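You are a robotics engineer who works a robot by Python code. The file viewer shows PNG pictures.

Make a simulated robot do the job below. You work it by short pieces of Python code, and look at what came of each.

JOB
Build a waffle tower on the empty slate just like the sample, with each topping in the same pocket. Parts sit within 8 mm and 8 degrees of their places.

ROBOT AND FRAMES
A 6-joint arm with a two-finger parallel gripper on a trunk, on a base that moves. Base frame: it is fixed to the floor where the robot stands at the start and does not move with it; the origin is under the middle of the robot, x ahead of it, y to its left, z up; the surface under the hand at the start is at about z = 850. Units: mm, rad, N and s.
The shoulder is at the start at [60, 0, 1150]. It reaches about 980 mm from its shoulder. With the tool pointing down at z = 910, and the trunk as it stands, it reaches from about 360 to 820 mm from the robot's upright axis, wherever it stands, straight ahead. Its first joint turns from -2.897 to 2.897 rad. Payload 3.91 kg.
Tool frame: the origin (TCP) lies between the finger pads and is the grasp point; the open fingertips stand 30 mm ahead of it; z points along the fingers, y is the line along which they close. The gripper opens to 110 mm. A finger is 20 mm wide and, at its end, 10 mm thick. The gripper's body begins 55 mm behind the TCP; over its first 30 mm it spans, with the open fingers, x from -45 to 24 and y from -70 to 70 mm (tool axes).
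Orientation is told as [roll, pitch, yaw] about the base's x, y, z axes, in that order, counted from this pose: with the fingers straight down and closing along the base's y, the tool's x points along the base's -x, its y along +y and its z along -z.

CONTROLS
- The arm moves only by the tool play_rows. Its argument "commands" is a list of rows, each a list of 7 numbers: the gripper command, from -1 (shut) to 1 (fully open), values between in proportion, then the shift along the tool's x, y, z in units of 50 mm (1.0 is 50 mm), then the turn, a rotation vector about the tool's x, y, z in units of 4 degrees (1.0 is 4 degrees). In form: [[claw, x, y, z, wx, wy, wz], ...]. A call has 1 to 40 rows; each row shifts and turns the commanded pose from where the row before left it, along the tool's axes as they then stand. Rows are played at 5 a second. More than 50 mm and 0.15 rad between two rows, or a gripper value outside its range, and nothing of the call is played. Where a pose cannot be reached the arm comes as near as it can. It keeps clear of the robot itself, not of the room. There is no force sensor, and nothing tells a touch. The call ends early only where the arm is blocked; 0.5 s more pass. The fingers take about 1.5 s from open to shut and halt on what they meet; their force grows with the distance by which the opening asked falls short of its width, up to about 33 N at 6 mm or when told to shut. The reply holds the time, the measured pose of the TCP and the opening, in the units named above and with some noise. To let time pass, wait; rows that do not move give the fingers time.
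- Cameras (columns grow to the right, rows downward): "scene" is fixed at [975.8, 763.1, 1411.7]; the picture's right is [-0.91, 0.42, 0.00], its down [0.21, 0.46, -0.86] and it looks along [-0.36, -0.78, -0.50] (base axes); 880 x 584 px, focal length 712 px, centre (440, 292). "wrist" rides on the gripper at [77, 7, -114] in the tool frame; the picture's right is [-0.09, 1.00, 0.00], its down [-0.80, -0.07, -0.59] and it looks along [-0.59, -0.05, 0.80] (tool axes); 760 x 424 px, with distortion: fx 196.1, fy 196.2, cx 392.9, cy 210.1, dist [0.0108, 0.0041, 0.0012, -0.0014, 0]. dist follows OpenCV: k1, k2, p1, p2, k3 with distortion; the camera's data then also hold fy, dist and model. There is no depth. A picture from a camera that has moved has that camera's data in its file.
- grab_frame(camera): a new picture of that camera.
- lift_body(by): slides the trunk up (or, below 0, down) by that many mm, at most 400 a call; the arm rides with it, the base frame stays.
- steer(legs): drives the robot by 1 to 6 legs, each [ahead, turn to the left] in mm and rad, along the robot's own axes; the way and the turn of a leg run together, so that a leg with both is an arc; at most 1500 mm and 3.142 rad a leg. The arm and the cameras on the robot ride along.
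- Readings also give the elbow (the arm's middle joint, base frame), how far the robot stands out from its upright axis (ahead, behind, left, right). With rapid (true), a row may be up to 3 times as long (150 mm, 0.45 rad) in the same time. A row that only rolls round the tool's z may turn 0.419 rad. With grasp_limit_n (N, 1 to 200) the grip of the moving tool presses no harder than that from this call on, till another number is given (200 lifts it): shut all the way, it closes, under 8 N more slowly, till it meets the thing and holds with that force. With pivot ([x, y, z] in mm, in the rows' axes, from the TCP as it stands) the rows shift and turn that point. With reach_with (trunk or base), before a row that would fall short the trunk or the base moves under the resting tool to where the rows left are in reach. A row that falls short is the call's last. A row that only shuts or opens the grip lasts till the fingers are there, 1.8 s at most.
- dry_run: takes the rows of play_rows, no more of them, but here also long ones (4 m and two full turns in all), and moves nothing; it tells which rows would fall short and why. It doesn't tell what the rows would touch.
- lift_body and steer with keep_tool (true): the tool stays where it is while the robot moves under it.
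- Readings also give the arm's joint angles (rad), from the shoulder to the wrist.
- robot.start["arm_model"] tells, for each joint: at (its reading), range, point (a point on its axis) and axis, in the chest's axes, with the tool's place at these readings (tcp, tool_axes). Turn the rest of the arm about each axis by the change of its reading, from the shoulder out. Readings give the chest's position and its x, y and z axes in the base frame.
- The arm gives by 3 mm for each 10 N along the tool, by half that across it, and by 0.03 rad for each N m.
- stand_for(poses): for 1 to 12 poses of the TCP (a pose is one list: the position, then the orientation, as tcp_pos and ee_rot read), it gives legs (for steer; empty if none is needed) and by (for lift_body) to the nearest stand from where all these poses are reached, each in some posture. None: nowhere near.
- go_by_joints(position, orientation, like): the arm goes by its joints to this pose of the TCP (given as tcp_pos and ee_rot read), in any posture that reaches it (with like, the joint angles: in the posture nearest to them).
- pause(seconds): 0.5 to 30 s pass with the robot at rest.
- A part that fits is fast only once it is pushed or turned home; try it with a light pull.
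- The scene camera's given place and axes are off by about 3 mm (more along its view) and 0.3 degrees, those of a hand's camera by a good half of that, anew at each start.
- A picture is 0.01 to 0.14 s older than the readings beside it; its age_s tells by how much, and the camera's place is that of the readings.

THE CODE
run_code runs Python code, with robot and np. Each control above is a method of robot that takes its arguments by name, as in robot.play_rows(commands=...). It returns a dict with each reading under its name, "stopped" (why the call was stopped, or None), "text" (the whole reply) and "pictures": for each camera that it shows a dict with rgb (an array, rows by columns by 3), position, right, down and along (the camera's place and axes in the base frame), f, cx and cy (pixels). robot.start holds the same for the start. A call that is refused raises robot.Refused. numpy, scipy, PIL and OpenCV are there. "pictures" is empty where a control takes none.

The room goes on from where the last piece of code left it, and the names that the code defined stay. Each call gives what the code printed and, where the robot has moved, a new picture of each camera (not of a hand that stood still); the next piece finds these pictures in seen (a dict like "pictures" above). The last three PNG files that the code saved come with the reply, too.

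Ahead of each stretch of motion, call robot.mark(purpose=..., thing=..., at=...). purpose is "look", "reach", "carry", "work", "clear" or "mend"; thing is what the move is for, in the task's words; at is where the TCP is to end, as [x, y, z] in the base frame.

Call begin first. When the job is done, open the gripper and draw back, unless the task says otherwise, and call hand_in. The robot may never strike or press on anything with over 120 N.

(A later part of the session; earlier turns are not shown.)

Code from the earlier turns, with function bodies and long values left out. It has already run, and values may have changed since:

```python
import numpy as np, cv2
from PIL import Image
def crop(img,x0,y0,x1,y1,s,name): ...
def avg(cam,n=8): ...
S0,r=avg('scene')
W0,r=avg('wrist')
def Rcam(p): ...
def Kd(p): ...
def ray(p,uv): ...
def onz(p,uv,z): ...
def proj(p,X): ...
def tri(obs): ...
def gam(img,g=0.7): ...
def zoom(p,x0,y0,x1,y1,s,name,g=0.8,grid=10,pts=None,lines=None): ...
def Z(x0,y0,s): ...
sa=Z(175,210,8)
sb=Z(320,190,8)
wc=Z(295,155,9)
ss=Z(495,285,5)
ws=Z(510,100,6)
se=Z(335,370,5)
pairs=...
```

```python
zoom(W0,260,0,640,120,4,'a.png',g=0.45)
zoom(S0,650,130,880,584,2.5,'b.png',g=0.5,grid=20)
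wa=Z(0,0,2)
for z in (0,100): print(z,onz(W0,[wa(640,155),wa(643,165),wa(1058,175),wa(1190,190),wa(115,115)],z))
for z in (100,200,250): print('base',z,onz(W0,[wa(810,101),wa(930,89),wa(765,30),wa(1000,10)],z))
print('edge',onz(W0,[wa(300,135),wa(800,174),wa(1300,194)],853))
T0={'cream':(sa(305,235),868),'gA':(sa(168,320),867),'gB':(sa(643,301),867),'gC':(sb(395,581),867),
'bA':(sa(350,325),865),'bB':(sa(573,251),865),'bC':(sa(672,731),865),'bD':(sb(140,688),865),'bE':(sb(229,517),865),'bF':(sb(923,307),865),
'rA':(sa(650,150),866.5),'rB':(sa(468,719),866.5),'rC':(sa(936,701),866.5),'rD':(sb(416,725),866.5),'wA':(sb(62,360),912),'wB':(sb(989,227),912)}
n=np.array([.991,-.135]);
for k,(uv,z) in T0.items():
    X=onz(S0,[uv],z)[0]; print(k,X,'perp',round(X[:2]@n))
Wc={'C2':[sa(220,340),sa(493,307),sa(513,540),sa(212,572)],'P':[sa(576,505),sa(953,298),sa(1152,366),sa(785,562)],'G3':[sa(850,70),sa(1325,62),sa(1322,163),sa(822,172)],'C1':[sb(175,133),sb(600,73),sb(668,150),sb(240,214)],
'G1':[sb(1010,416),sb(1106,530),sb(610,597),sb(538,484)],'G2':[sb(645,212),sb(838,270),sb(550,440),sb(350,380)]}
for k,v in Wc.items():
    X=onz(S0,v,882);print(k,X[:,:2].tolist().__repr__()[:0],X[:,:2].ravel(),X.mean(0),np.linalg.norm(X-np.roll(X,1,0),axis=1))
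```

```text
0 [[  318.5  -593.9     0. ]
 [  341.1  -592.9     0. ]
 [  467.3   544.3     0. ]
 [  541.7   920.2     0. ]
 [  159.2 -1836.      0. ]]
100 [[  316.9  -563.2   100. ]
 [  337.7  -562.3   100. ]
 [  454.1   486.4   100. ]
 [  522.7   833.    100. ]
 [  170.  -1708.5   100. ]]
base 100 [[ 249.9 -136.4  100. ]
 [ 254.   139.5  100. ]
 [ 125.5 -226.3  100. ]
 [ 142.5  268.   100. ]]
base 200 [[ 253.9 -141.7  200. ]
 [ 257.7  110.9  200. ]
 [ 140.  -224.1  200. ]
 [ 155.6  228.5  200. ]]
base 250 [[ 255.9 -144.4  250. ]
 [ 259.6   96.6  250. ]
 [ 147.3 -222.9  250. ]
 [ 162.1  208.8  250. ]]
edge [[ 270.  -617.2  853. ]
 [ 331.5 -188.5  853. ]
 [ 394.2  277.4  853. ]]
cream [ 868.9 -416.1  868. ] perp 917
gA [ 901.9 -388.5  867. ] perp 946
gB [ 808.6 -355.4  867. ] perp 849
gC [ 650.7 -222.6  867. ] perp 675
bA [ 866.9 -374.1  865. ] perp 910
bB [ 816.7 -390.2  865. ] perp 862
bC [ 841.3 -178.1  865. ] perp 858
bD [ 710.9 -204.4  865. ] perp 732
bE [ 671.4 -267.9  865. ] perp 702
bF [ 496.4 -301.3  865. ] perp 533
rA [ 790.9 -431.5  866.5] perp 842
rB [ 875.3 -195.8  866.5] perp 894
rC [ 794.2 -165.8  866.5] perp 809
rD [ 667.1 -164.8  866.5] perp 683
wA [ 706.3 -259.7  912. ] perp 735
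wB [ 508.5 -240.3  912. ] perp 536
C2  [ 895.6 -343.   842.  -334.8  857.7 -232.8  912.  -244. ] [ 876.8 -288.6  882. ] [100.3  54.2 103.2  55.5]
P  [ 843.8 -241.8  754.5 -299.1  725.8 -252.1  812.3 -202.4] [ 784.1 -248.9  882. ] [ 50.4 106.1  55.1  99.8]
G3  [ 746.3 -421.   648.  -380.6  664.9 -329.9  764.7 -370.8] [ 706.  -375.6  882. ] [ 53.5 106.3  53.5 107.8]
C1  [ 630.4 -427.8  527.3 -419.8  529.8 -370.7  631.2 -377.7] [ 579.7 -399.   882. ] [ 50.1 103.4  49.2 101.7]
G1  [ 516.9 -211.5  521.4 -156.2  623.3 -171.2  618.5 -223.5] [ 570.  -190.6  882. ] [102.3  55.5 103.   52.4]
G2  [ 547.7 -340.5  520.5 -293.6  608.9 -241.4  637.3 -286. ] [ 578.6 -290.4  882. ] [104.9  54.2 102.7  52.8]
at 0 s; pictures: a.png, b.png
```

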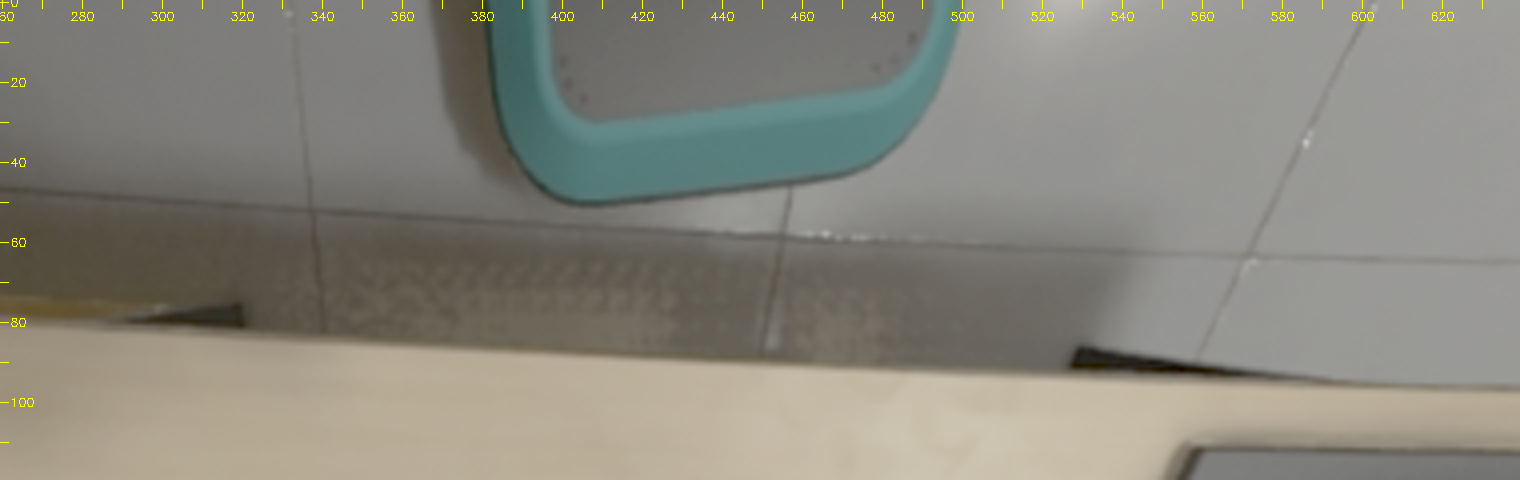

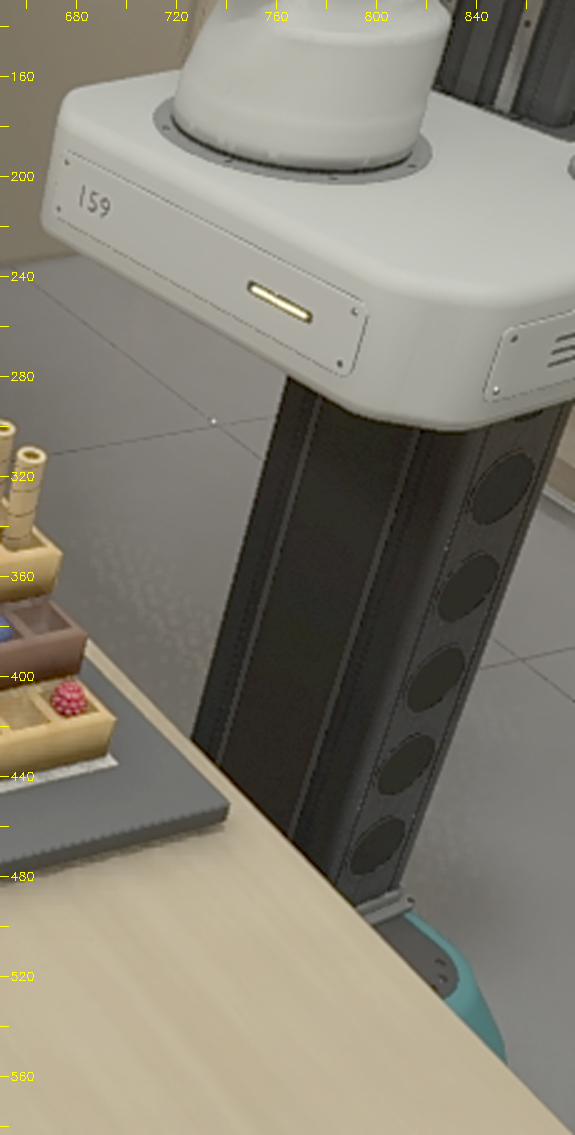

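```python
from scipy.spatial.transform import Rotation as Rot, Slerp
R0=np.diag([-1.,1,-1])
def Rof(e): return Rot.from_euler('xyz',e).as_matrix()@R0
def Eof(R): return Rot.from_matrix(R@R0.T).as_euler('xyz')
def Ryaw(deg,pitch=0,roll=0): return Rof(np.radians([roll,pitch,deg]))
LOG=[]
def show(r):
    print('t',r['t'],'tcp',r['tcp_pos'],'rot(deg)',np.degrees(r['ee_rot']).round(2).tolist(),'gap',r['finger_gap'],'stopped',r['stopped'])
    print('   q',r['joint angles'],'elbow',r['elbow'],'chest',r['chest position'],'base',r['robot x, y, heading'])
rows=[[1,0,0,0,0,-a/4,0] for a in (3,6,7,7,5,2)]
robot.mark(purpose='look',thing='overhead unit above the counter',at=[477,-205,1197])
r=robot.play_rows(commands=rows,pivot=[0,0,-205]); show(r); print(r['text']); last=r
W1,_=avg('wrist',6)
zoom(W1,0,0,760,424,2,'a.png',g=0.5,grid=20)
```

```text
t 1.6 tcp [476.5, -205.1, 1197.9] rot(deg) [-0.06, -29.79, 0.0] gap 109.9 stopped None
   q [0.578, 0.023, 0.0, 2.136, 0.504, 0.593, -0.942] elbow [99.4, -27.0, 1550.1] chest [0.0, -0.2, 1148.9] base [2.6, 6.4, -0.003]
t: 1.6
tcp_pos: [476.5, -205.1, 1197.9]
ee_rot: [-0.001, -0.52, 0.0]
finger_gap: 109.9
joint angles: [0.578, 0.023, 0.0, 2.136, 0.504, 0.593, -0.942]
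elbow: [99.4, -27.0, 1550.1]
joints allow a turn about the tool's z of: [3.84, -1.92]
trunk travel left (down, up): [-575.0, 35.0]
robot x, y, heading: [2.6, 6.4, -0.003]
stands out: [501.0, 260.0, 263.0, 275.0]
chest position: [0.0, -0.2, 1148.9]
chest axes: [[1.0, 0.0, -0.0001], [0.0, 1.0, 0.0001], [0.0001, -0.0001, 1.0]]
at 2 s; pictures: scene, wrist, a.png
```

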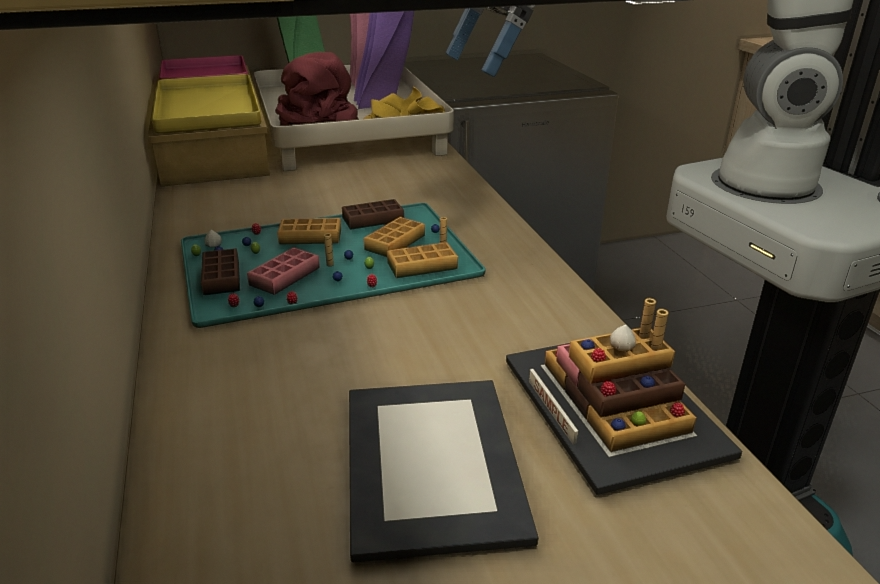

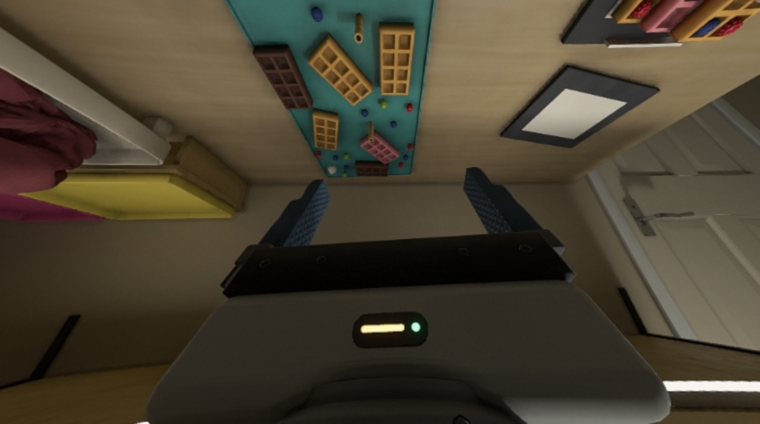

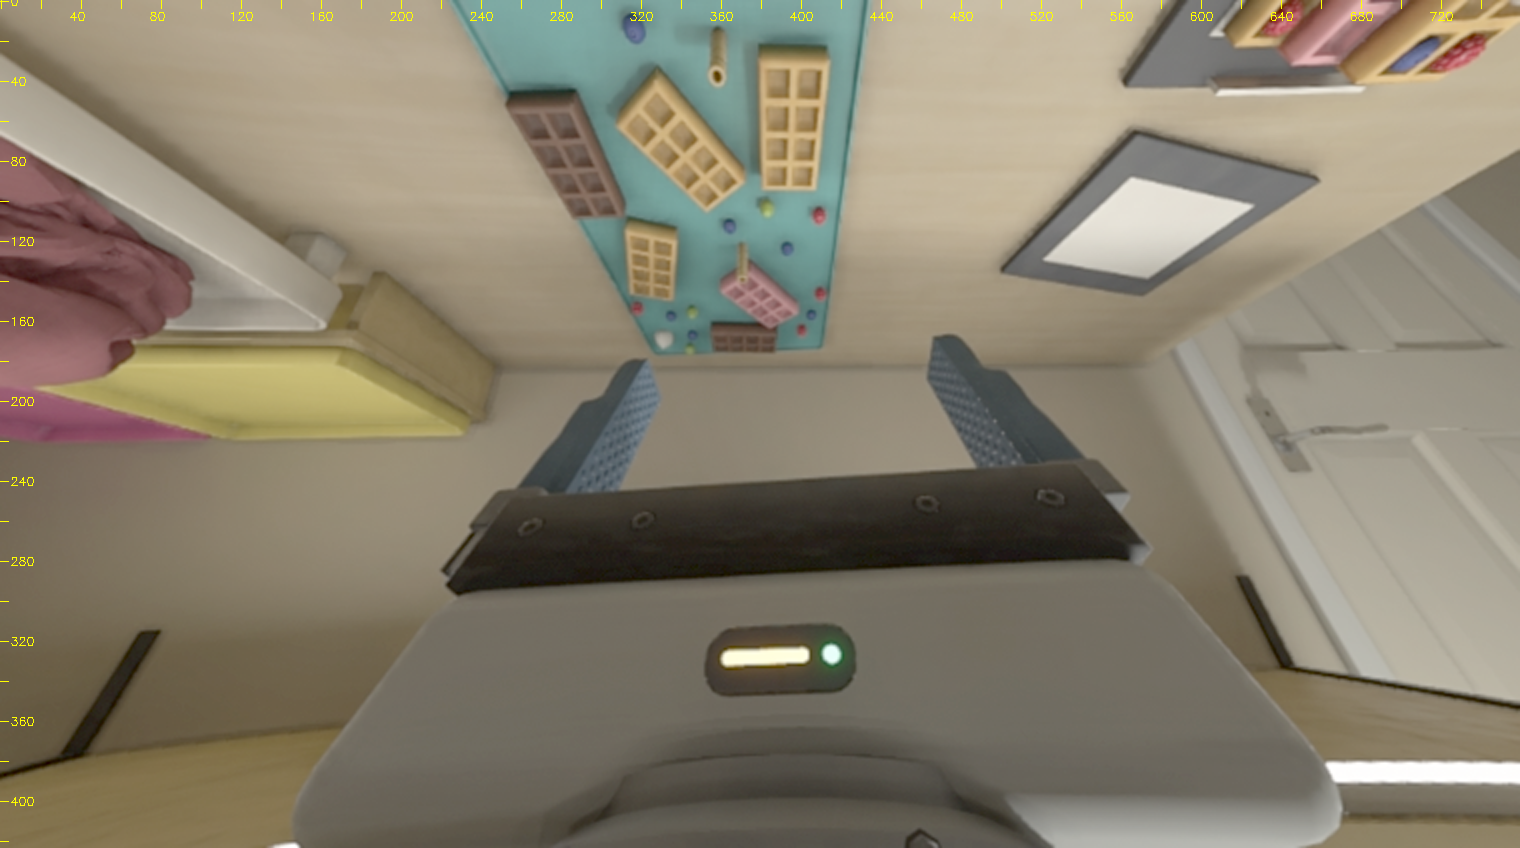

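```python
ang=np.radians(-7.75); n3=np.array([np.cos(ang),np.sin(ang),0]); a3=np.array([-np.sin(ang),np.cos(ang),0])
def pa(X): X=np.atleast_2d(X); return np.c_[X@n3,X@a3,X[:,2]]
print('wall',pa(onz(W1,[wa(500,371),wa(1140,365)],853)))
def onwall(p,uv,d=1025):
    v=ray(p,uv); t=(d-p['position']@n3)/(v@n3); return p['position']+v*t[:,None]
X=onwall(W1,[wa(80,754),wa(340,728),wa(1290,667),wa(150,632),wa(1244,577)]);print(pa(X))
zs=X[:3,2].mean()
print('LED',pa(onz(W1,[wa(1330,772),wa(1518,772),wa(285,845)],zs-8)))
print('edge',pa(onz(W1,[wa(1345,818),wa(1518,820),wa(1345,846),wa(1518,846),wa(1518,707),wa(0,776),wa(0,846)],zs)))
print('scene band',pa(onz(S0,[(0,28),(300,15),(600,4),(680,1)],zs-6)))
zoom(W1,600,280,760,424,6,'a.png',g=0.6)
zoom(W1,240,0,440,185,6,'b.png',g=0.7)
zoom(W1,490,0,760,160,5,'c.png',g=0.8)
```

```text
wall [[1044.2 -628.3  853. ]
 [1036.2  640.2  853. ]]
[[1025.  -926.4 1373.9]
 [1025.  -671.6 1378.7]
 [1025.   625.7 1378.6]
 [1025.  -933.1 1254.5]
 [1025.   626.2 1257.9]]
LED [[ 683.5  206.2 1369.1]
 [ 683.4  321.6 1369.1]
 [ 702.7 -416.2 1369.1]]
edge [[ 654.9  167.7 1377.1]
 [ 653.8  257.6 1377.1]
 [ 632.8  135.1 1377.1]
 [ 633.5  218.9 1377.1]
 [ 835.1  601.  1377.1]
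 [ 991.  -940.8 1377.1]
 [ 795.7 -661.2 1377.1]]
scene band [[ 927.3  624.5 1371.1]
 [ 834.7  627.4 1371.1]
 [ 725.   635.3 1371.1]
 [ 692.4  637.5 1371.1]]
at 2 s; pictures: a.png, b.png, c.png
```

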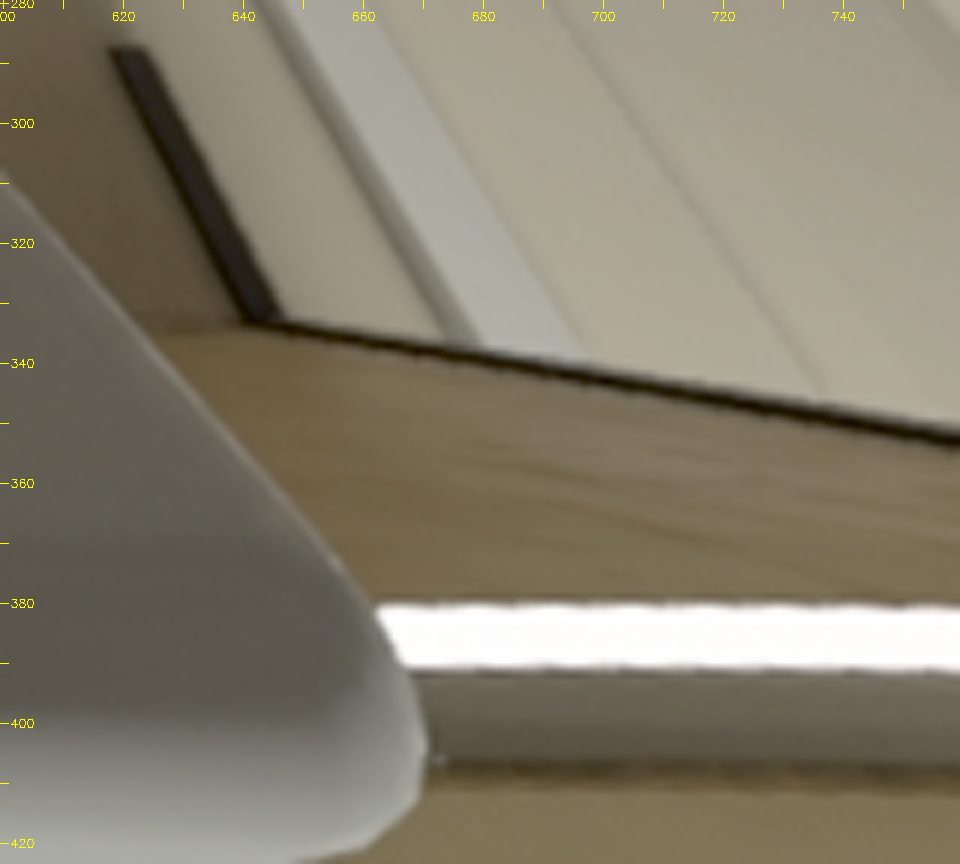

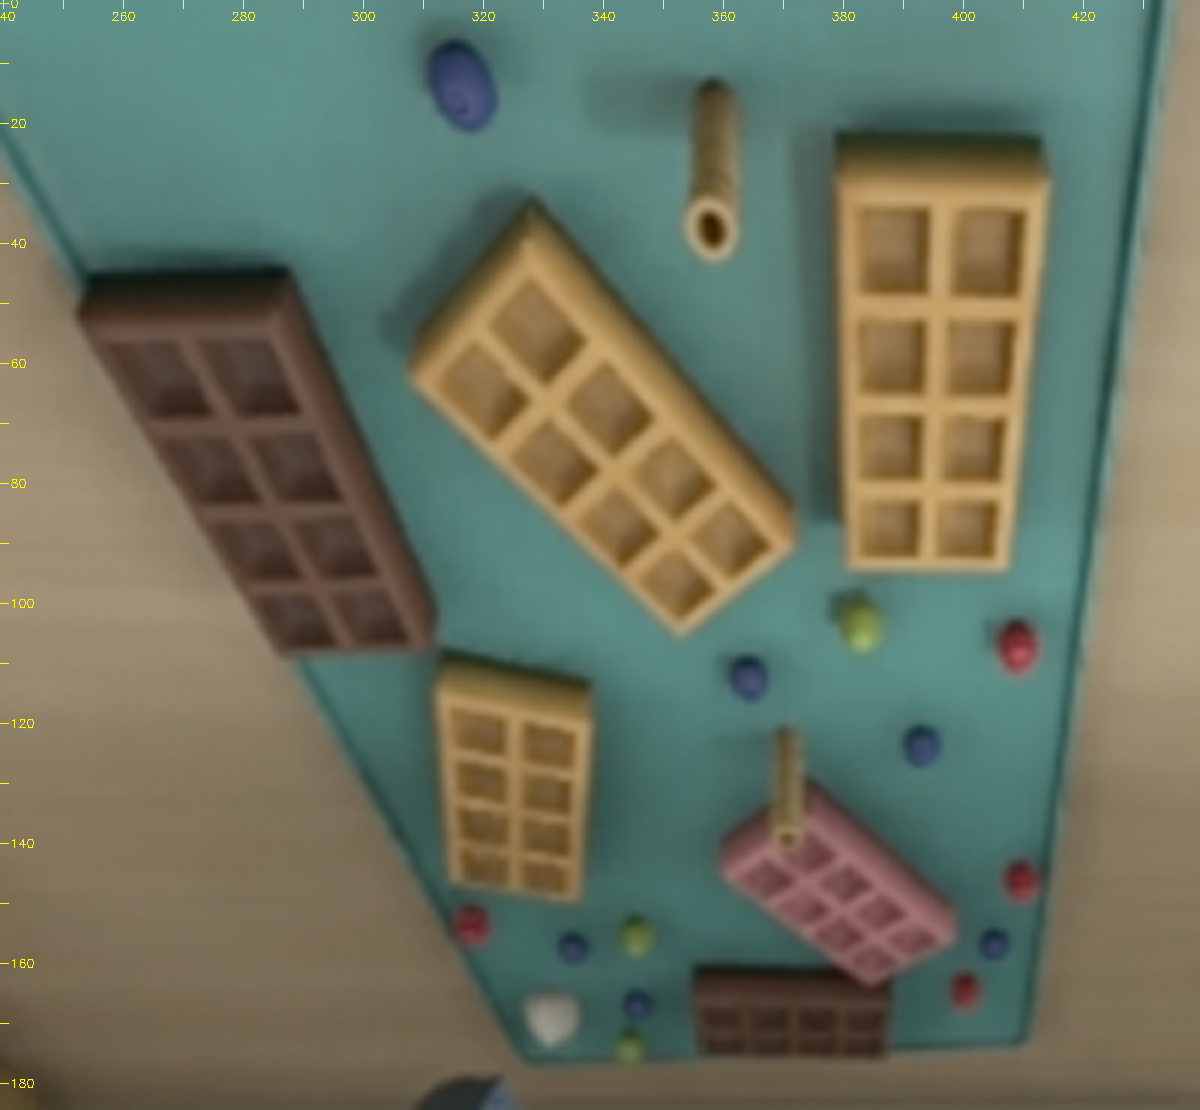

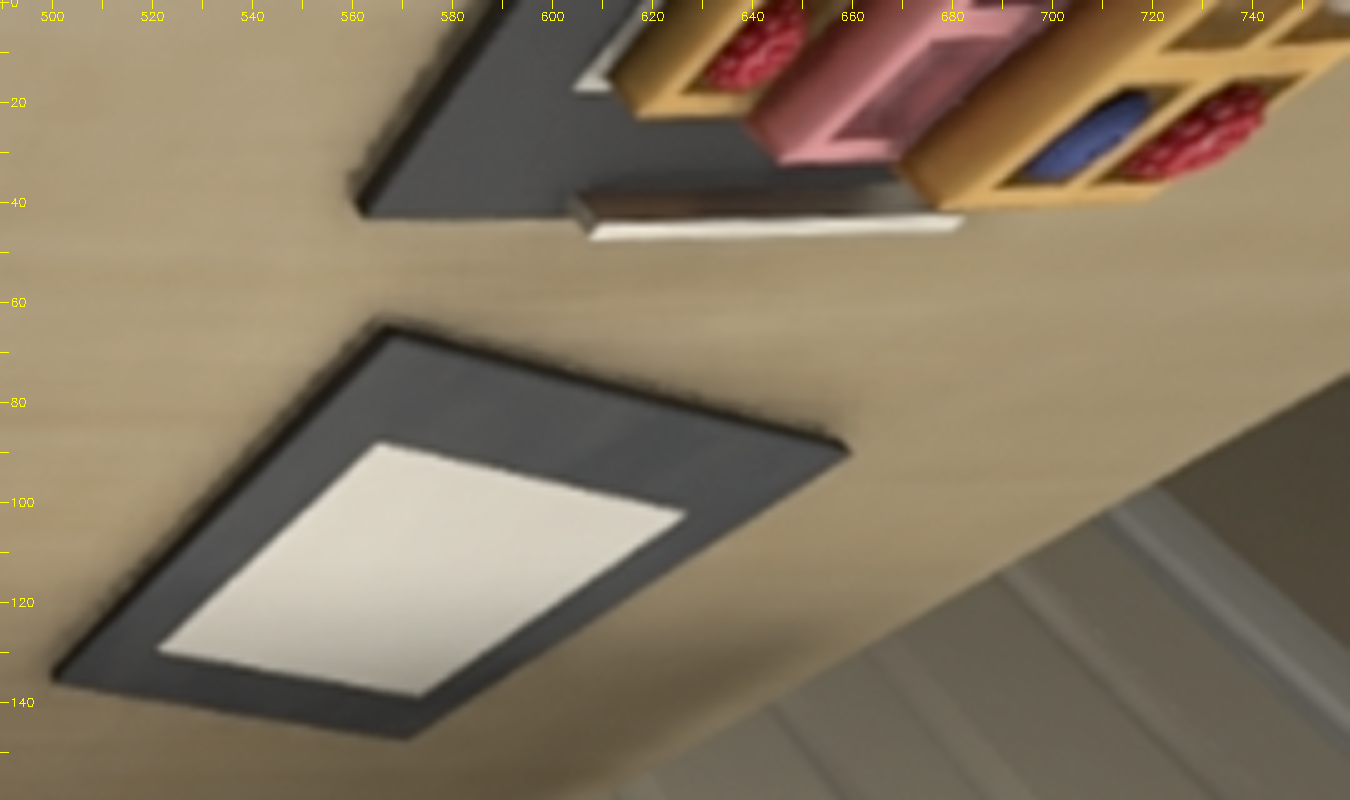

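```python
from scipy.optimize import least_squares
w1b=Z(240,0,6); w1c=Z(490,0,5)
def R2(a): c,s=np.cos(a),np.sin(a); return np.array([[c,-s,0],[s,c,0],[0,0,1]])
def adj(p,d):
    q=dict(p); R=Rcam(p); q['position']=p['position']+R.T@d[:3]
    Rn=Rot.from_rotvec(d[3:]).as_matrix().T@R; q['right'],q['down'],q['along']=Rn; return q
# tool-frame camera from the start data
Rt=Rof(robot.start['ee_rot'])
print('cam in tool',Rt.T@(W0['position']-np.array(robot.start['tcp_pos'])),(Rcam(W0)@Rt).round(4).tolist())
Rt1=Rof(last['ee_rot'])
print('cam in tool',Rt1.T@(W1['position']-np.array(last['tcp_pos'])),(Rcam(W1)@Rt1).round(4).tolist())
tips=np.array([[10,-55,30],[-10,-55,30],[10,55,30],[-10,55,30],[10,-65,30],[10,65,30]])
pp=proj(W1,np.array(last['tcp_pos'])+tips@Rt1.T); print(pp)
zoom(W1,270,160,350,250,10,'a.png',g=0.6,pts=pp)
zoom(W1,450,155,550,245,10,'b.png',g=0.6,pts=pp)
print('chest',onz(S0,[(676,168),(700,161),(690,178),(760,212),(810,244),(840,251),(878,246)],989))
```

```text
cam in tool [  77.7    5.9 -114.3] [[-0.0881, 0.9961, -0.0011], [-0.8008, -0.0715, -0.5948], [-0.5926, -0.0515, 0.804]]
cam in tool [  75.6    6.  -112.8] [[-0.0884, 0.9961, 0.0008], [-0.8009, -0.0706, -0.5946], [-0.5922, -0.0533, 0.8041]]
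[[324.1 175. ]
 [331.1 196.1]
 [464.  163.6]
 [460.9 186.3]
 [311.9 175.9]
 [477.2 162.5]]
chest [[ 139.  -106.2  989. ]
 [  78.2 -115.9  989. ]
 [ 149.5  -60.4  989. ]
 [ 151.    88.8  989. ]
 [ 171.3  195.   989. ]
 [ 152.6  226.2  989. ]
 [  94.3  237.   989. ]]
at 2 s; pictures: a.png, b.png
```

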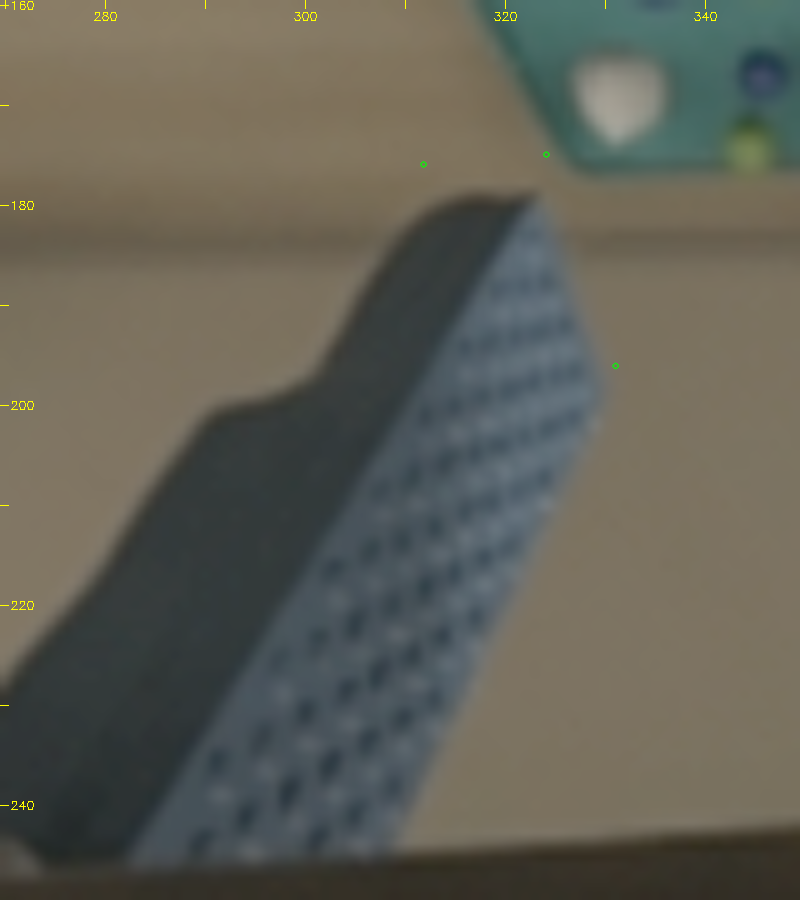

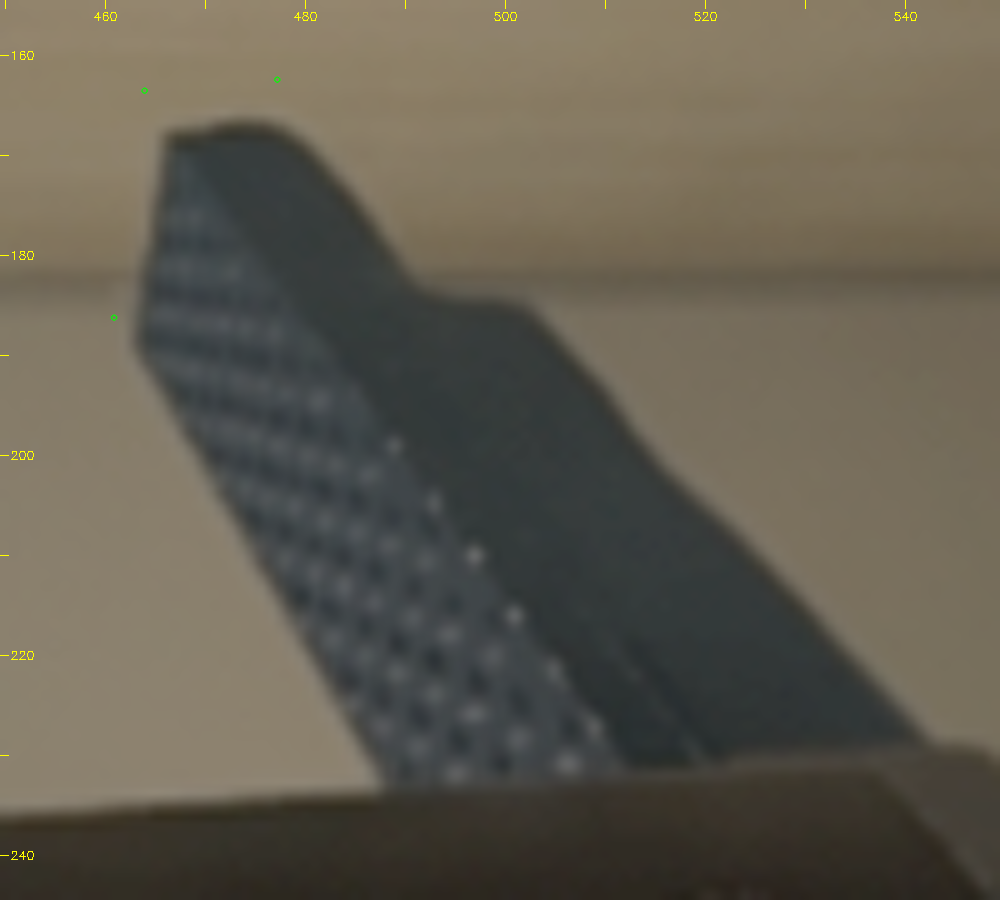

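```python
g=robot.grab_frame(camera='wrist'); print({k:v for k,v in g.items() if k!='pictures'})
def onplane(p,uv,nrm,d):
    v=ray(p,uv); nrm=np.array(nrm,float); t=(d-p['position']@nrm)/(v@nrm); return p['position']+v*t[:,None]
cb=Z(650,130,2.5)
print(onz(S0,[cb(292,132),cb(153,118),cb(432,155)],989))
print('led',onplane(S0,[cb(280,302)],[0,1,0],0))
for x in (150,160,170,180):
    print(x,onplane(S0,[cb(67,161),cb(59,209),cb(355,311),cb(340,363),cb(41,215),cb(64,100),cb(370,415)],[1,0,0],x)[:,1:].ravel())
```

```text
{'stopped': None, 'text': 'taken', 'taken': ''}
[[ 51.8   6.3 989. ]
 [115.1 -50.  989. ]
 [  2.7  71.4 989. ]]
led [[ 15.1   0.  856.3]]
150 [-83.2 952.5 -82.6 917.7 157.  951.5 156.7 917.8 -98.4 906.8 -95.7 991.3 184.1 897.8]
160 [-72.9 958.  -72.4 923.7 164.3 957.1 164.  923.8 -87.9 912.9 -85.3 996.4 191.1 904.1]
170 [ -62.7  963.6  -62.1  929.6  171.6  962.7  171.4  929.8  -77.5  919.   -74.9 1001.5  198.2  910.3]
180 [ -52.4  969.2  -51.9  935.6  179.   968.3  178.7  935.8  -67.1  925.2  -64.5 1006.6  205.2  916.5]
at 2 s; pictures: none, as the robot has not moved
```

```python
pairs2={k:[('S',a),('W0',b)] for k,(a,b) in pairs.items() if not k.startswith('cream') and k not in('sb','sr')}
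add={'G1c':w1b(1008,572),'G1d':w1b(846,570),'G2a':w1b(408,376),'G2c':w1b(796,545),'G2d':w1b(680,637),'b1':w1b(462,86),'w1':w1b(712,229),'g1':w1b(861,624),'r1':w1b(1018,646),'b2':w1b(748,678),
'slateA':w1c(364,217),'papA':w1c(571,93),'topA':w1c(940,209),'eslA':w1c(391,336),'eslB':w1c(852,452),'epA':w1c(379,442),'epB':w1c(689,514),'epC':w1c(421,697)}
for k,v in add.items(): pairs2[k].append(('W1',v))
more={'epD':(se(213,180),w1c(156,650)),'eslC':(se(80,924),w1c(411,741)),'eslD':(se(71,102),w1c(54,682)),
'cream':(sa(305,235),w1b(552,1018)),'gA':(sa(168,320),w1b(630,1048)),'gB':(sa(643,301),w1b(636,936)),'bB':(sa(573,251),w1b(573,947)),'bC':(sa(672,731),w1b(994,944)),'bD':(sb(140,688),w1b(921,746)),
'rA':(sa(650,150),w1b(471,925)),'rB':(sa(468,719),w1b(964,991)),'rC':(sa(936,701),w1b(1021,881)),'wA':(sb(62,360),w1b(787,838))}
for k,(a,b) in more.items(): pairs2[k]=[('S',a),('W1',b)]
V={'S':S0,'W0':W0,'W1':W1}
def ba(pairs2,V,extra=None):
    keys=list(pairs2); X0=np.array([tri([(V[c],uv) for c,uv in pairs2[k]])[0] for k in keys])
    def cams(x): return {c:adj(V[c],x[:6] if c.startswith('S') else x[6:12]) for c in V}
    def res(x):
        C=cams(x); X=x[12:].reshape(-1,3); o=[x[:3]/np.array([3,3,5]),x[3:6]/np.radians(.3),x[6:9]/1.7,x[9:12]/np.radians(.17)]
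        for c in V:
            idx=[(i,uv) for i,k in enumerate(keys) for cc,uv in pairs2[k] if cc==c]
            if idx: o.append(((proj(C[c],X[[i for i,_ in idx]])-np.array([u for _,u in idx]))/.5).ravel())
        if extra: o.append(extra(dict(zip(keys,X))))
        return np.concatenate(o)
    s=least_squares(res,np.r_[np.zeros(12),X0.ravel()],loss='soft_l1',x_scale='jac')
    return s.x[:6],s.x[6:12],dict(zip(keys,s.x[12:].reshape(-1,3))),s
def flat(D):
    o=[]
    for grp in (['epA','epB','epC','epD','papA','papB'],['eslA','eslB','eslC','eslD','slateA','slateB'],['b1','b2','bB','bC','bD'],['r1','rA','rB','rC'],['G1a','G1b','G1c','G1d','G2a','G2b','G2c','G2d']):
        z=np.array([D[k][2] for k in grp]); o.append((z-z.mean())/.5)
    return np.concatenate(o)
dS,dW,D,s=ba(pairs2,V,flat)
print(dS[:3],np.degrees(dS[3:]).round(2).tolist(),dW[:3],np.degrees(dW[3:]).round(2).tolist(),np.std(s.fun))
for k in D: print(k,D[k])
```

```text
[-3.7 -1.1 -1.5] [0.07, -0.09, -0.03] [ 0.3  0.7 -1.8] [0.04, -0.22, -0.13] 0.41194363798899447
G1a [ 519.3 -218.3  882.5]
G1b [ 523.5 -163.6  882.4]
G1c [ 628.  -175.5  883.1]
G1d [ 622.2 -230.4  882.7]
G2a [ 551.1 -347.2  882.7]
G2b [ 523.4 -299.3  882.7]
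G2c [ 612.2 -246.1  882.7]
G2d [ 641.1 -292.6  882.7]
b1 [ 499.3 -309.6  865.1]
w1 [ 511.6 -248.   912.6]
g1 [ 654.4 -229.2  867.4]
r1 [ 670.6 -171.4  866.9]
b2 [ 674.9 -275.7  865. ]
sw1 [464.8 221.3 991.4]
sw2 [467.6 246.1 991.3]
slateA [577.2  94.  865.9]
slateB [430.  363.3 866.3]
papA [549.5 134.4 868. ]
papB [458.5 323.4 867.9]
topA [552.4 195.8 944.3]
topB [455.  262.9 944.2]
eslA [619.5 133.5 865.8]
eslB [697.2 371.5 866. ]
epA [662.7 158.7 867.8]
epB [717.9 327.5 867.9]
epC [825.2 292.5 868. ]
epD [770.  123.2 867.8]
eslC [867.3 316.2 866.2]
eslD [790.6  78.7 866. ]
cream [ 873.6 -427.5  866.8]
gA [ 907.  -394.7  867.9]
gB [ 813.2 -362.4  867.5]
bB [ 821.2 -397.8  865. ]
bC [ 845.6 -184.5  865. ]
bD [ 714.6 -211.6  865. ]
rA [ 795.6 -438.9  867. ]
rB [ 880.  -201.6  867. ]
rC [ 798.5 -171.   867. ]
wA [ 710.2 -266.9  912.5]
at 2 s; pictures: none, as the robot has not moved
```

```python
from scipy.ndimage import map_coordinates, gaussian_filter
from scipy.optimize import minimize
WL,WW,WH,PIT,PK=105.,55.,25.5,25.,20.
def lum(p,sig=0.6):
    key='lum%g'%sig
    if key not in p: p[key]=gaussian_filter(np.log(p['rgb'].astype(float)@np.array([.5,.35,.15])+8),sig)
    return p[key]
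def pockets(pit=None): 
    pit=pit or PIT
    return {(i,j):np.array([(i-1.5)*pit,(j-.5)*pit]) for i in range(4) for j in range(2)}
def wpts(pose,P2):
    x,y,z,yaw=pose; P2=np.atleast_2d(P2); return np.c_[P2,np.zeros(len(P2))]@R2(np.radians(yaw)).T+[x,y,z]
def edgepts(sel=None,pit=None,pk=None):
    pk=pk or PK; E=[];N=[]
    for k,c in pockets(pit).items():
        if sel is not None and k not in sel: continue
        for nn in ([1,0],[-1,0],[0,1],[0,-1]):
            nn=np.array(nn,float); t=np.array([-nn[1],nn[0]])
            for s in np.linspace(-.36,.36,5): E.append(c+nn*pk/2+t*s*pk); N.append(nn)
    return np.array(E),np.array(N)
def samp(img,uv): return map_coordinates(img,[uv[:,1],uv[:,0]],order=1,mode='nearest')
def escore(p,pose,E,N,h=1.0,mask=None):
    a=proj(p,wpts(pose,E+N*h)); b=proj(p,wpts(pose,E-N*h)); I=lum(p)
    d=np.tanh((samp(I,a)-samp(I,b))*2)
    if mask is not None: d=d*mask
    return d.mean()
def fitw(views,pose,sel=None,free=(0,1,3),h=1.2,shape=False):
    pose=np.array(pose,float); free=list(free)
    def f(x):
        q=pose.copy(); q[free]+=x[:len(free)]
        E,N=edgepts(sel,*( (PIT+x[-2],PK+x[-1]) if shape else (None,None)))
        return -sum(escore(p,q,E,N,h) for p in views)
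    nd=len(free)+2*shape
    s=minimize(f,np.zeros(nd),method='Nelder-Mead',options=dict(initial_simplex=np.r_[np.zeros((1,nd)),np.eye(nd)*1.0],xatol=.01,fatol=1e-6,maxiter=1500))
    q=pose.copy(); q[free]+=s.x[:len(free)]
    return (q,-s.fun/len(views),(PIT+s.x[-2],PK+s.x[-1])) if shape else (q,-s.fun/len(views))
def rect(c,a,b): return np.array([[-a,-b],[a,-b],[a,b],[-a,b],[-a,-b]])/2+c
def wlines(p,pose,pock=True):
    L=[proj(p,wpts(pose,rect(0,WL,WW)))]
    if pock: L+=[proj(p,wpts(pose,rect(c,PK,PK))) for c in pockets().values()]
    return L
Sa,W0a,W1a=adj(S0,dS),adj(W0,dW),adj(W1,dW)
WF={'G1':[573.2,-197,882.7,-6.6],'G2':[582,-296.3,882.7,31.1],'C1':[583,-405,882.7,-4.5],'G3':[710,-383,882.7,-22.5],'P':[788,-255,882.7,31],'C2':[881,-295,882.7,81]}
for k in WF:
    for nm,vs in (('S',[Sa]),('W1',[W1a]),('both',[Sa,W1a])):
        q,sc_,sh=fitw(vs,WF[k],shape=True); print(k,nm,q,round(sc_,3),np.round(sh,2).tolist())
    WF[k]=q
zoom(W1,240,0,440,185,6,'a.png',g=0.7,lines=sum([wlines(W1a,WF[k]) for k in WF],[]))
zoom(S0,175,190,490,330,5,'b.png',g=0.7,lines=sum([wlines(Sa,WF[k]) for k in WF],[]))
```

```text
G1 S [ 572.8 -197.6  882.7   -6.9] 0.268 [24.97, 19.2]
G1 W1 [ 573.6 -197.2  882.7   -6.8] 0.531 [25.15, 19.0]
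G1 both [ 573.3 -197.3  882.7   -6.9] 0.393 [25.06, 19.15]
G2 S [ 581.5 -298.   882.7   31.5] 0.233 [24.81, 18.12]
G2 W1 [ 582.9 -297.3  882.7   31.6] 0.448 [25.06, 18.99]
G2 both [ 582.6 -297.4  882.7   31.6] 0.327 [24.9, 18.66]
C1 S [ 583.  -408.   882.7   -4.1] 0.321 [25.27, 19.51]
C1 W1 [ 584.9 -406.6  882.7   -3.7] 0.429 [25.25, 19.58]
C1 both [ 584.  -406.7  882.7   -3.6] 0.345 [25.05, 19.54]
G3 S [ 711.  -383.6  882.7  -21.8] 0.327 [25.15, 19.34]
G3 W1 [ 712.7 -382.1  882.7  -22.1] 0.283 [25.27, 17.83]
G3 both [ 711.7 -382.1  882.7  -21.9] 0.279 [25.09, 18.59]
P S [ 788.8 -256.8  882.7   32.6] 0.332 [24.94, 18.78]
P W1 [ 789.8 -254.3  882.7   32.6] 0.166 [24.64, 15.77]
P both [ 788.9 -256.2  882.7   32.6] 0.232 [24.85, 18.31]
C2 S [ 881.8 -297.8  882.7   80.4] 0.448 [25.35, 19.34]
C2 W1 [ 884.1 -295.8  882.7   80.6] 0.146 [25.48, 18.04]
C2 both [ 881.9 -296.9  882.7   80.3] 0.279 [25.47, 19.26]
at 2 s; pictures: a.png, b.png
```

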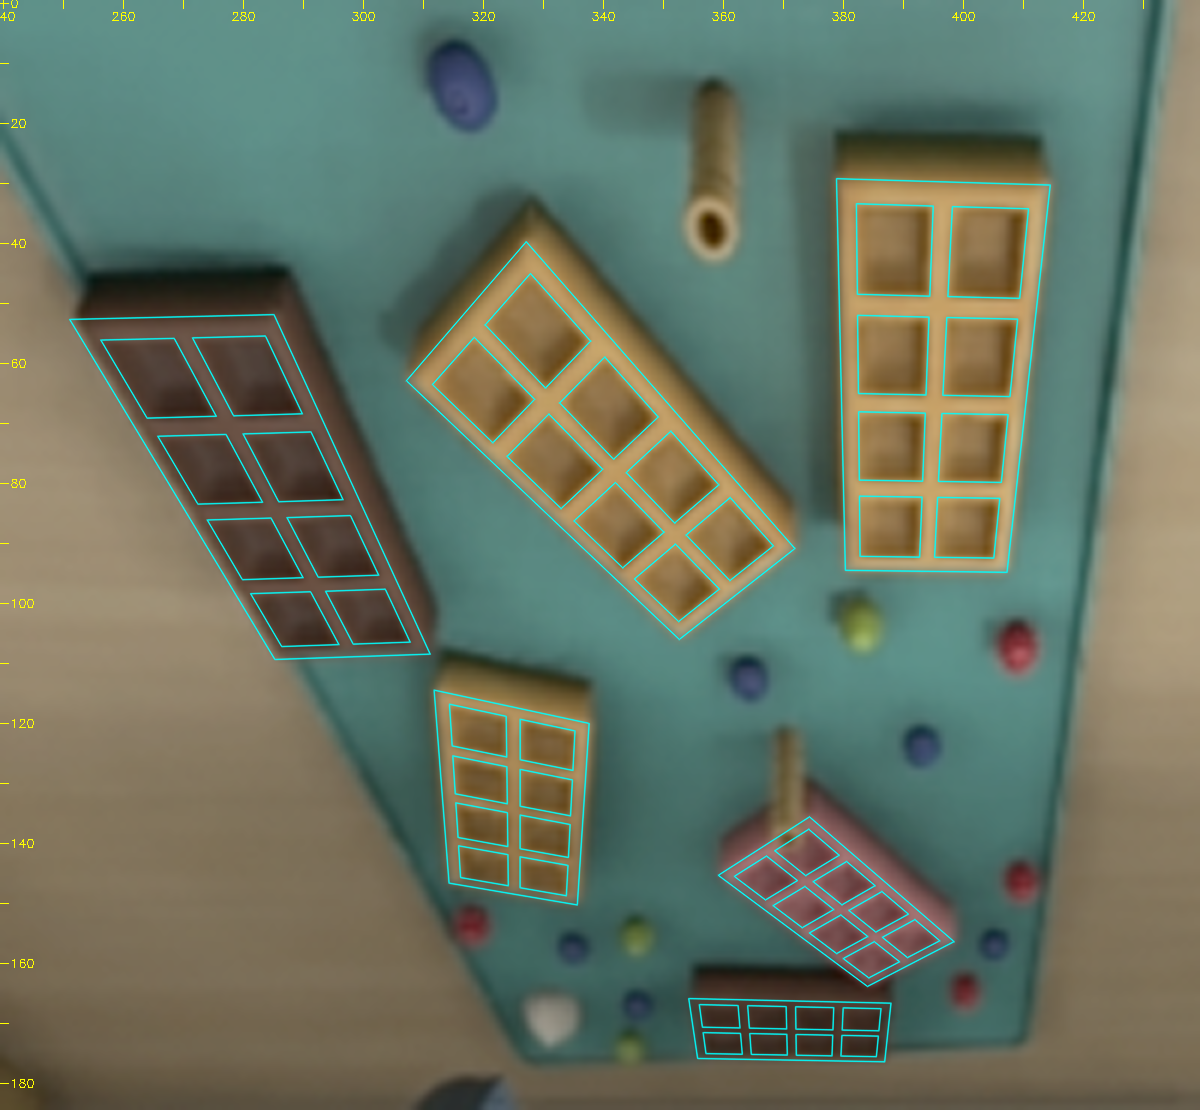

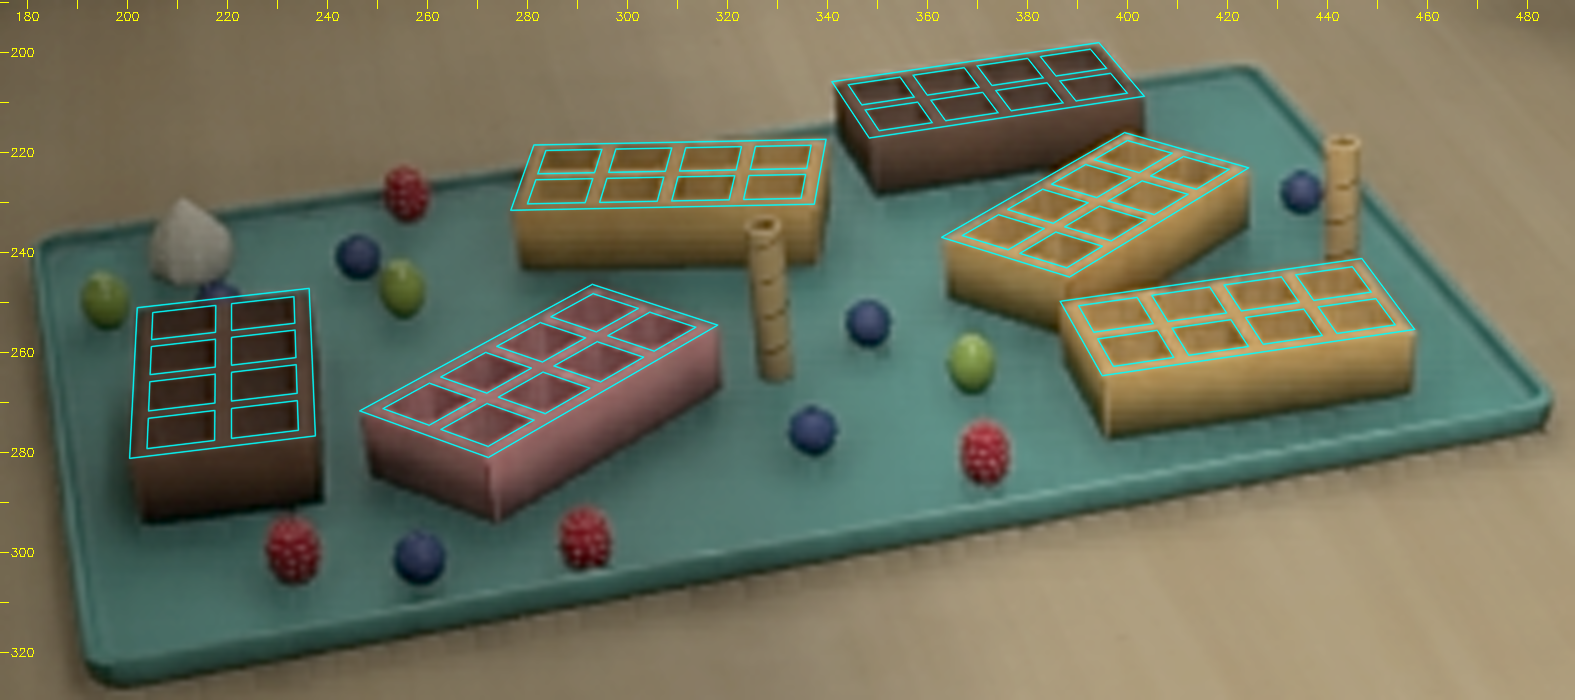

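```python
PK=19.5
# sample paper corners
pc=np.r_[onz(Sa,[ss(229,401),ss(1012,751),ss(572,862)],867.9),onz(W0a,[ws(363,185)],867.9)]; print(pc)
SC=(pc[0]+pc[1]+pc[2]+pc[3])/4; d=(pc[0]-pc[3])+(pc[2]-pc[1]); d2=(pc[2]-pc[0])+(pc[1]-pc[3])
syaw=np.degrees(np.arctan2(d2[1],d2[0]))-90; print(SC,syaw,np.degrees(np.arctan2(d[1],d[0])))
def inS(X): return (np.atleast_2d(X)-SC)@R2(np.radians(syaw))
for nm,uv,z in [('top',[(378,281),(490,403),(900,331)],944.3),('choc2',[(540,573),(951,494),(427,437)],918.8),('pink',[(312,305),(418,428)],918.8),('gold+',[(592,744),(1008,661),(472,597)],893.3),('gold-',[(254,332),(353,448)],893.3)]:
    print(nm,inS(onz(Sa,[ss(*u) for u in uv],z))[:,:2].ravel())
def spose(v,l,C=SC,yaw=syaw): X=C+R2(np.radians(yaw))@[0,v,0]; return [X[0],X[1],867.8+25.5*(l+1),yaw]
lay=[(-57,0),(0,0),(57,0),(-28.5,1),(28.5,1),(0,2)]
L=lambda p:sum([wlines(p,spose(v,l),False) for v,l in lay],[])+[proj(p,wpts(spose(0,2),rect(c,PK,PK))) for c in pockets().values()]
zoom(S0,515,285,715,470,6,'a.png',lines=L(Sa))
zoom(W0,530,115,705,205,8,'b.png',lines=L(W0a))
print('cream',inS(tri([(Sa,ss(652,200)),(W0a,ws(846,470))])[0]),inS(tri([(Sa,ss(640,275)),(W0a,ws(755,467))])[0]),'wafers',inS(D['sw1']),inS(D['sw2']))
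TP={'cream':D['cream'],'gA':D['gA'],'gB':D['gB'],'gC':D['g1'],'bA':onz(W1a,[w1b(638,1004)],865)[0]+[-2,-1,0],'bB':D['bB'],'bC':D['bC'],'bD':D['bD'],'bE':D['b2'],'bF':D['b1'],'rA':D['rA'],'rB':D['rB'],'rC':D['rC'],'rD':D['r1'],'wA':D['wA'],'wB':D['w1']}
def plan(fing=[],name='c.png',skip=()):
    s=2.6; img=np.full((1000,1350,3),255,np.uint8); f=lambda q:(int((q[0]-440)*s),int((-120-q[1])*s))
    tr=np.array([[920,-473],[459,-428],[484,-140],[942,-172]]); cv2.polylines(img,[np.array([f(q) for q in tr])],True,(0,150,150),2)
    for k,q in WF.items():
        if k in skip: continue
        cv2.polylines(img,[np.array([f(a) for a in wpts(q,rect(0,WL,WW))])],True,(120,70,0),2); cv2.putText(img,k,f(q),0,.7,(0,0,0),2)
    for k,q in TP.items():
        if k in skip: continue
        cv2.circle(img,f(q),int(s*{'c':14.5,'w':6}.get(k[0],8.3)),{'g':(0,180,0),'b':(0,0,255),'r':(255,0,0)}.get(k[0],(90,90,90)),2); cv2.putText(img,k,f(q+[9,9,0]),0,.6,(0,0,0),1)
    for (x,y,yaw,gap) in fing:
        for sg in(-1,1): cv2.polylines(img,[np.array([f(a) for a in wpts([x,y,0,yaw],rect(np.array([0,sg*(gap/2+5)]),20,10))])],True,(200,0,200),1)
    Image.fromarray(img).save(name)
plan([(q[0],q[1],q[3],70) for q in WF.values()]+[(q[0],q[1],q[3]+90,110) for q in WF.values()])
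```

```text
[[548.9 134.1 867.9]
 [458.3 323.4 867.9]
 [570.6 311.3 867.9]
 [436.1 146.4 867.9]]
[503.5 228.8 867.9] -7.060598786230415 -6.1812694856081505
top [ 52.5 -26.8  50.6  24.6 -52.5  27.9]
choc2 [ 51.   53.9 -51.6  56.8  51.5   1.5]
pink [ 53.4 -55.6  51.9  -2.3]
gold+ [ 50.6  82.2 -51.8  85.7  51.7  29.5]
gold- [ 54.5 -82.2  52.4 -30.1]
cream [[ -4.3  -1.6 103.7]] [[ 1.4  0.6 85.2]] wafers [[-37.4 -12.2 123.5]] [[-37.7  12.8 123.4]]
at 2 s; pictures: a.png, b.png, c.png
```

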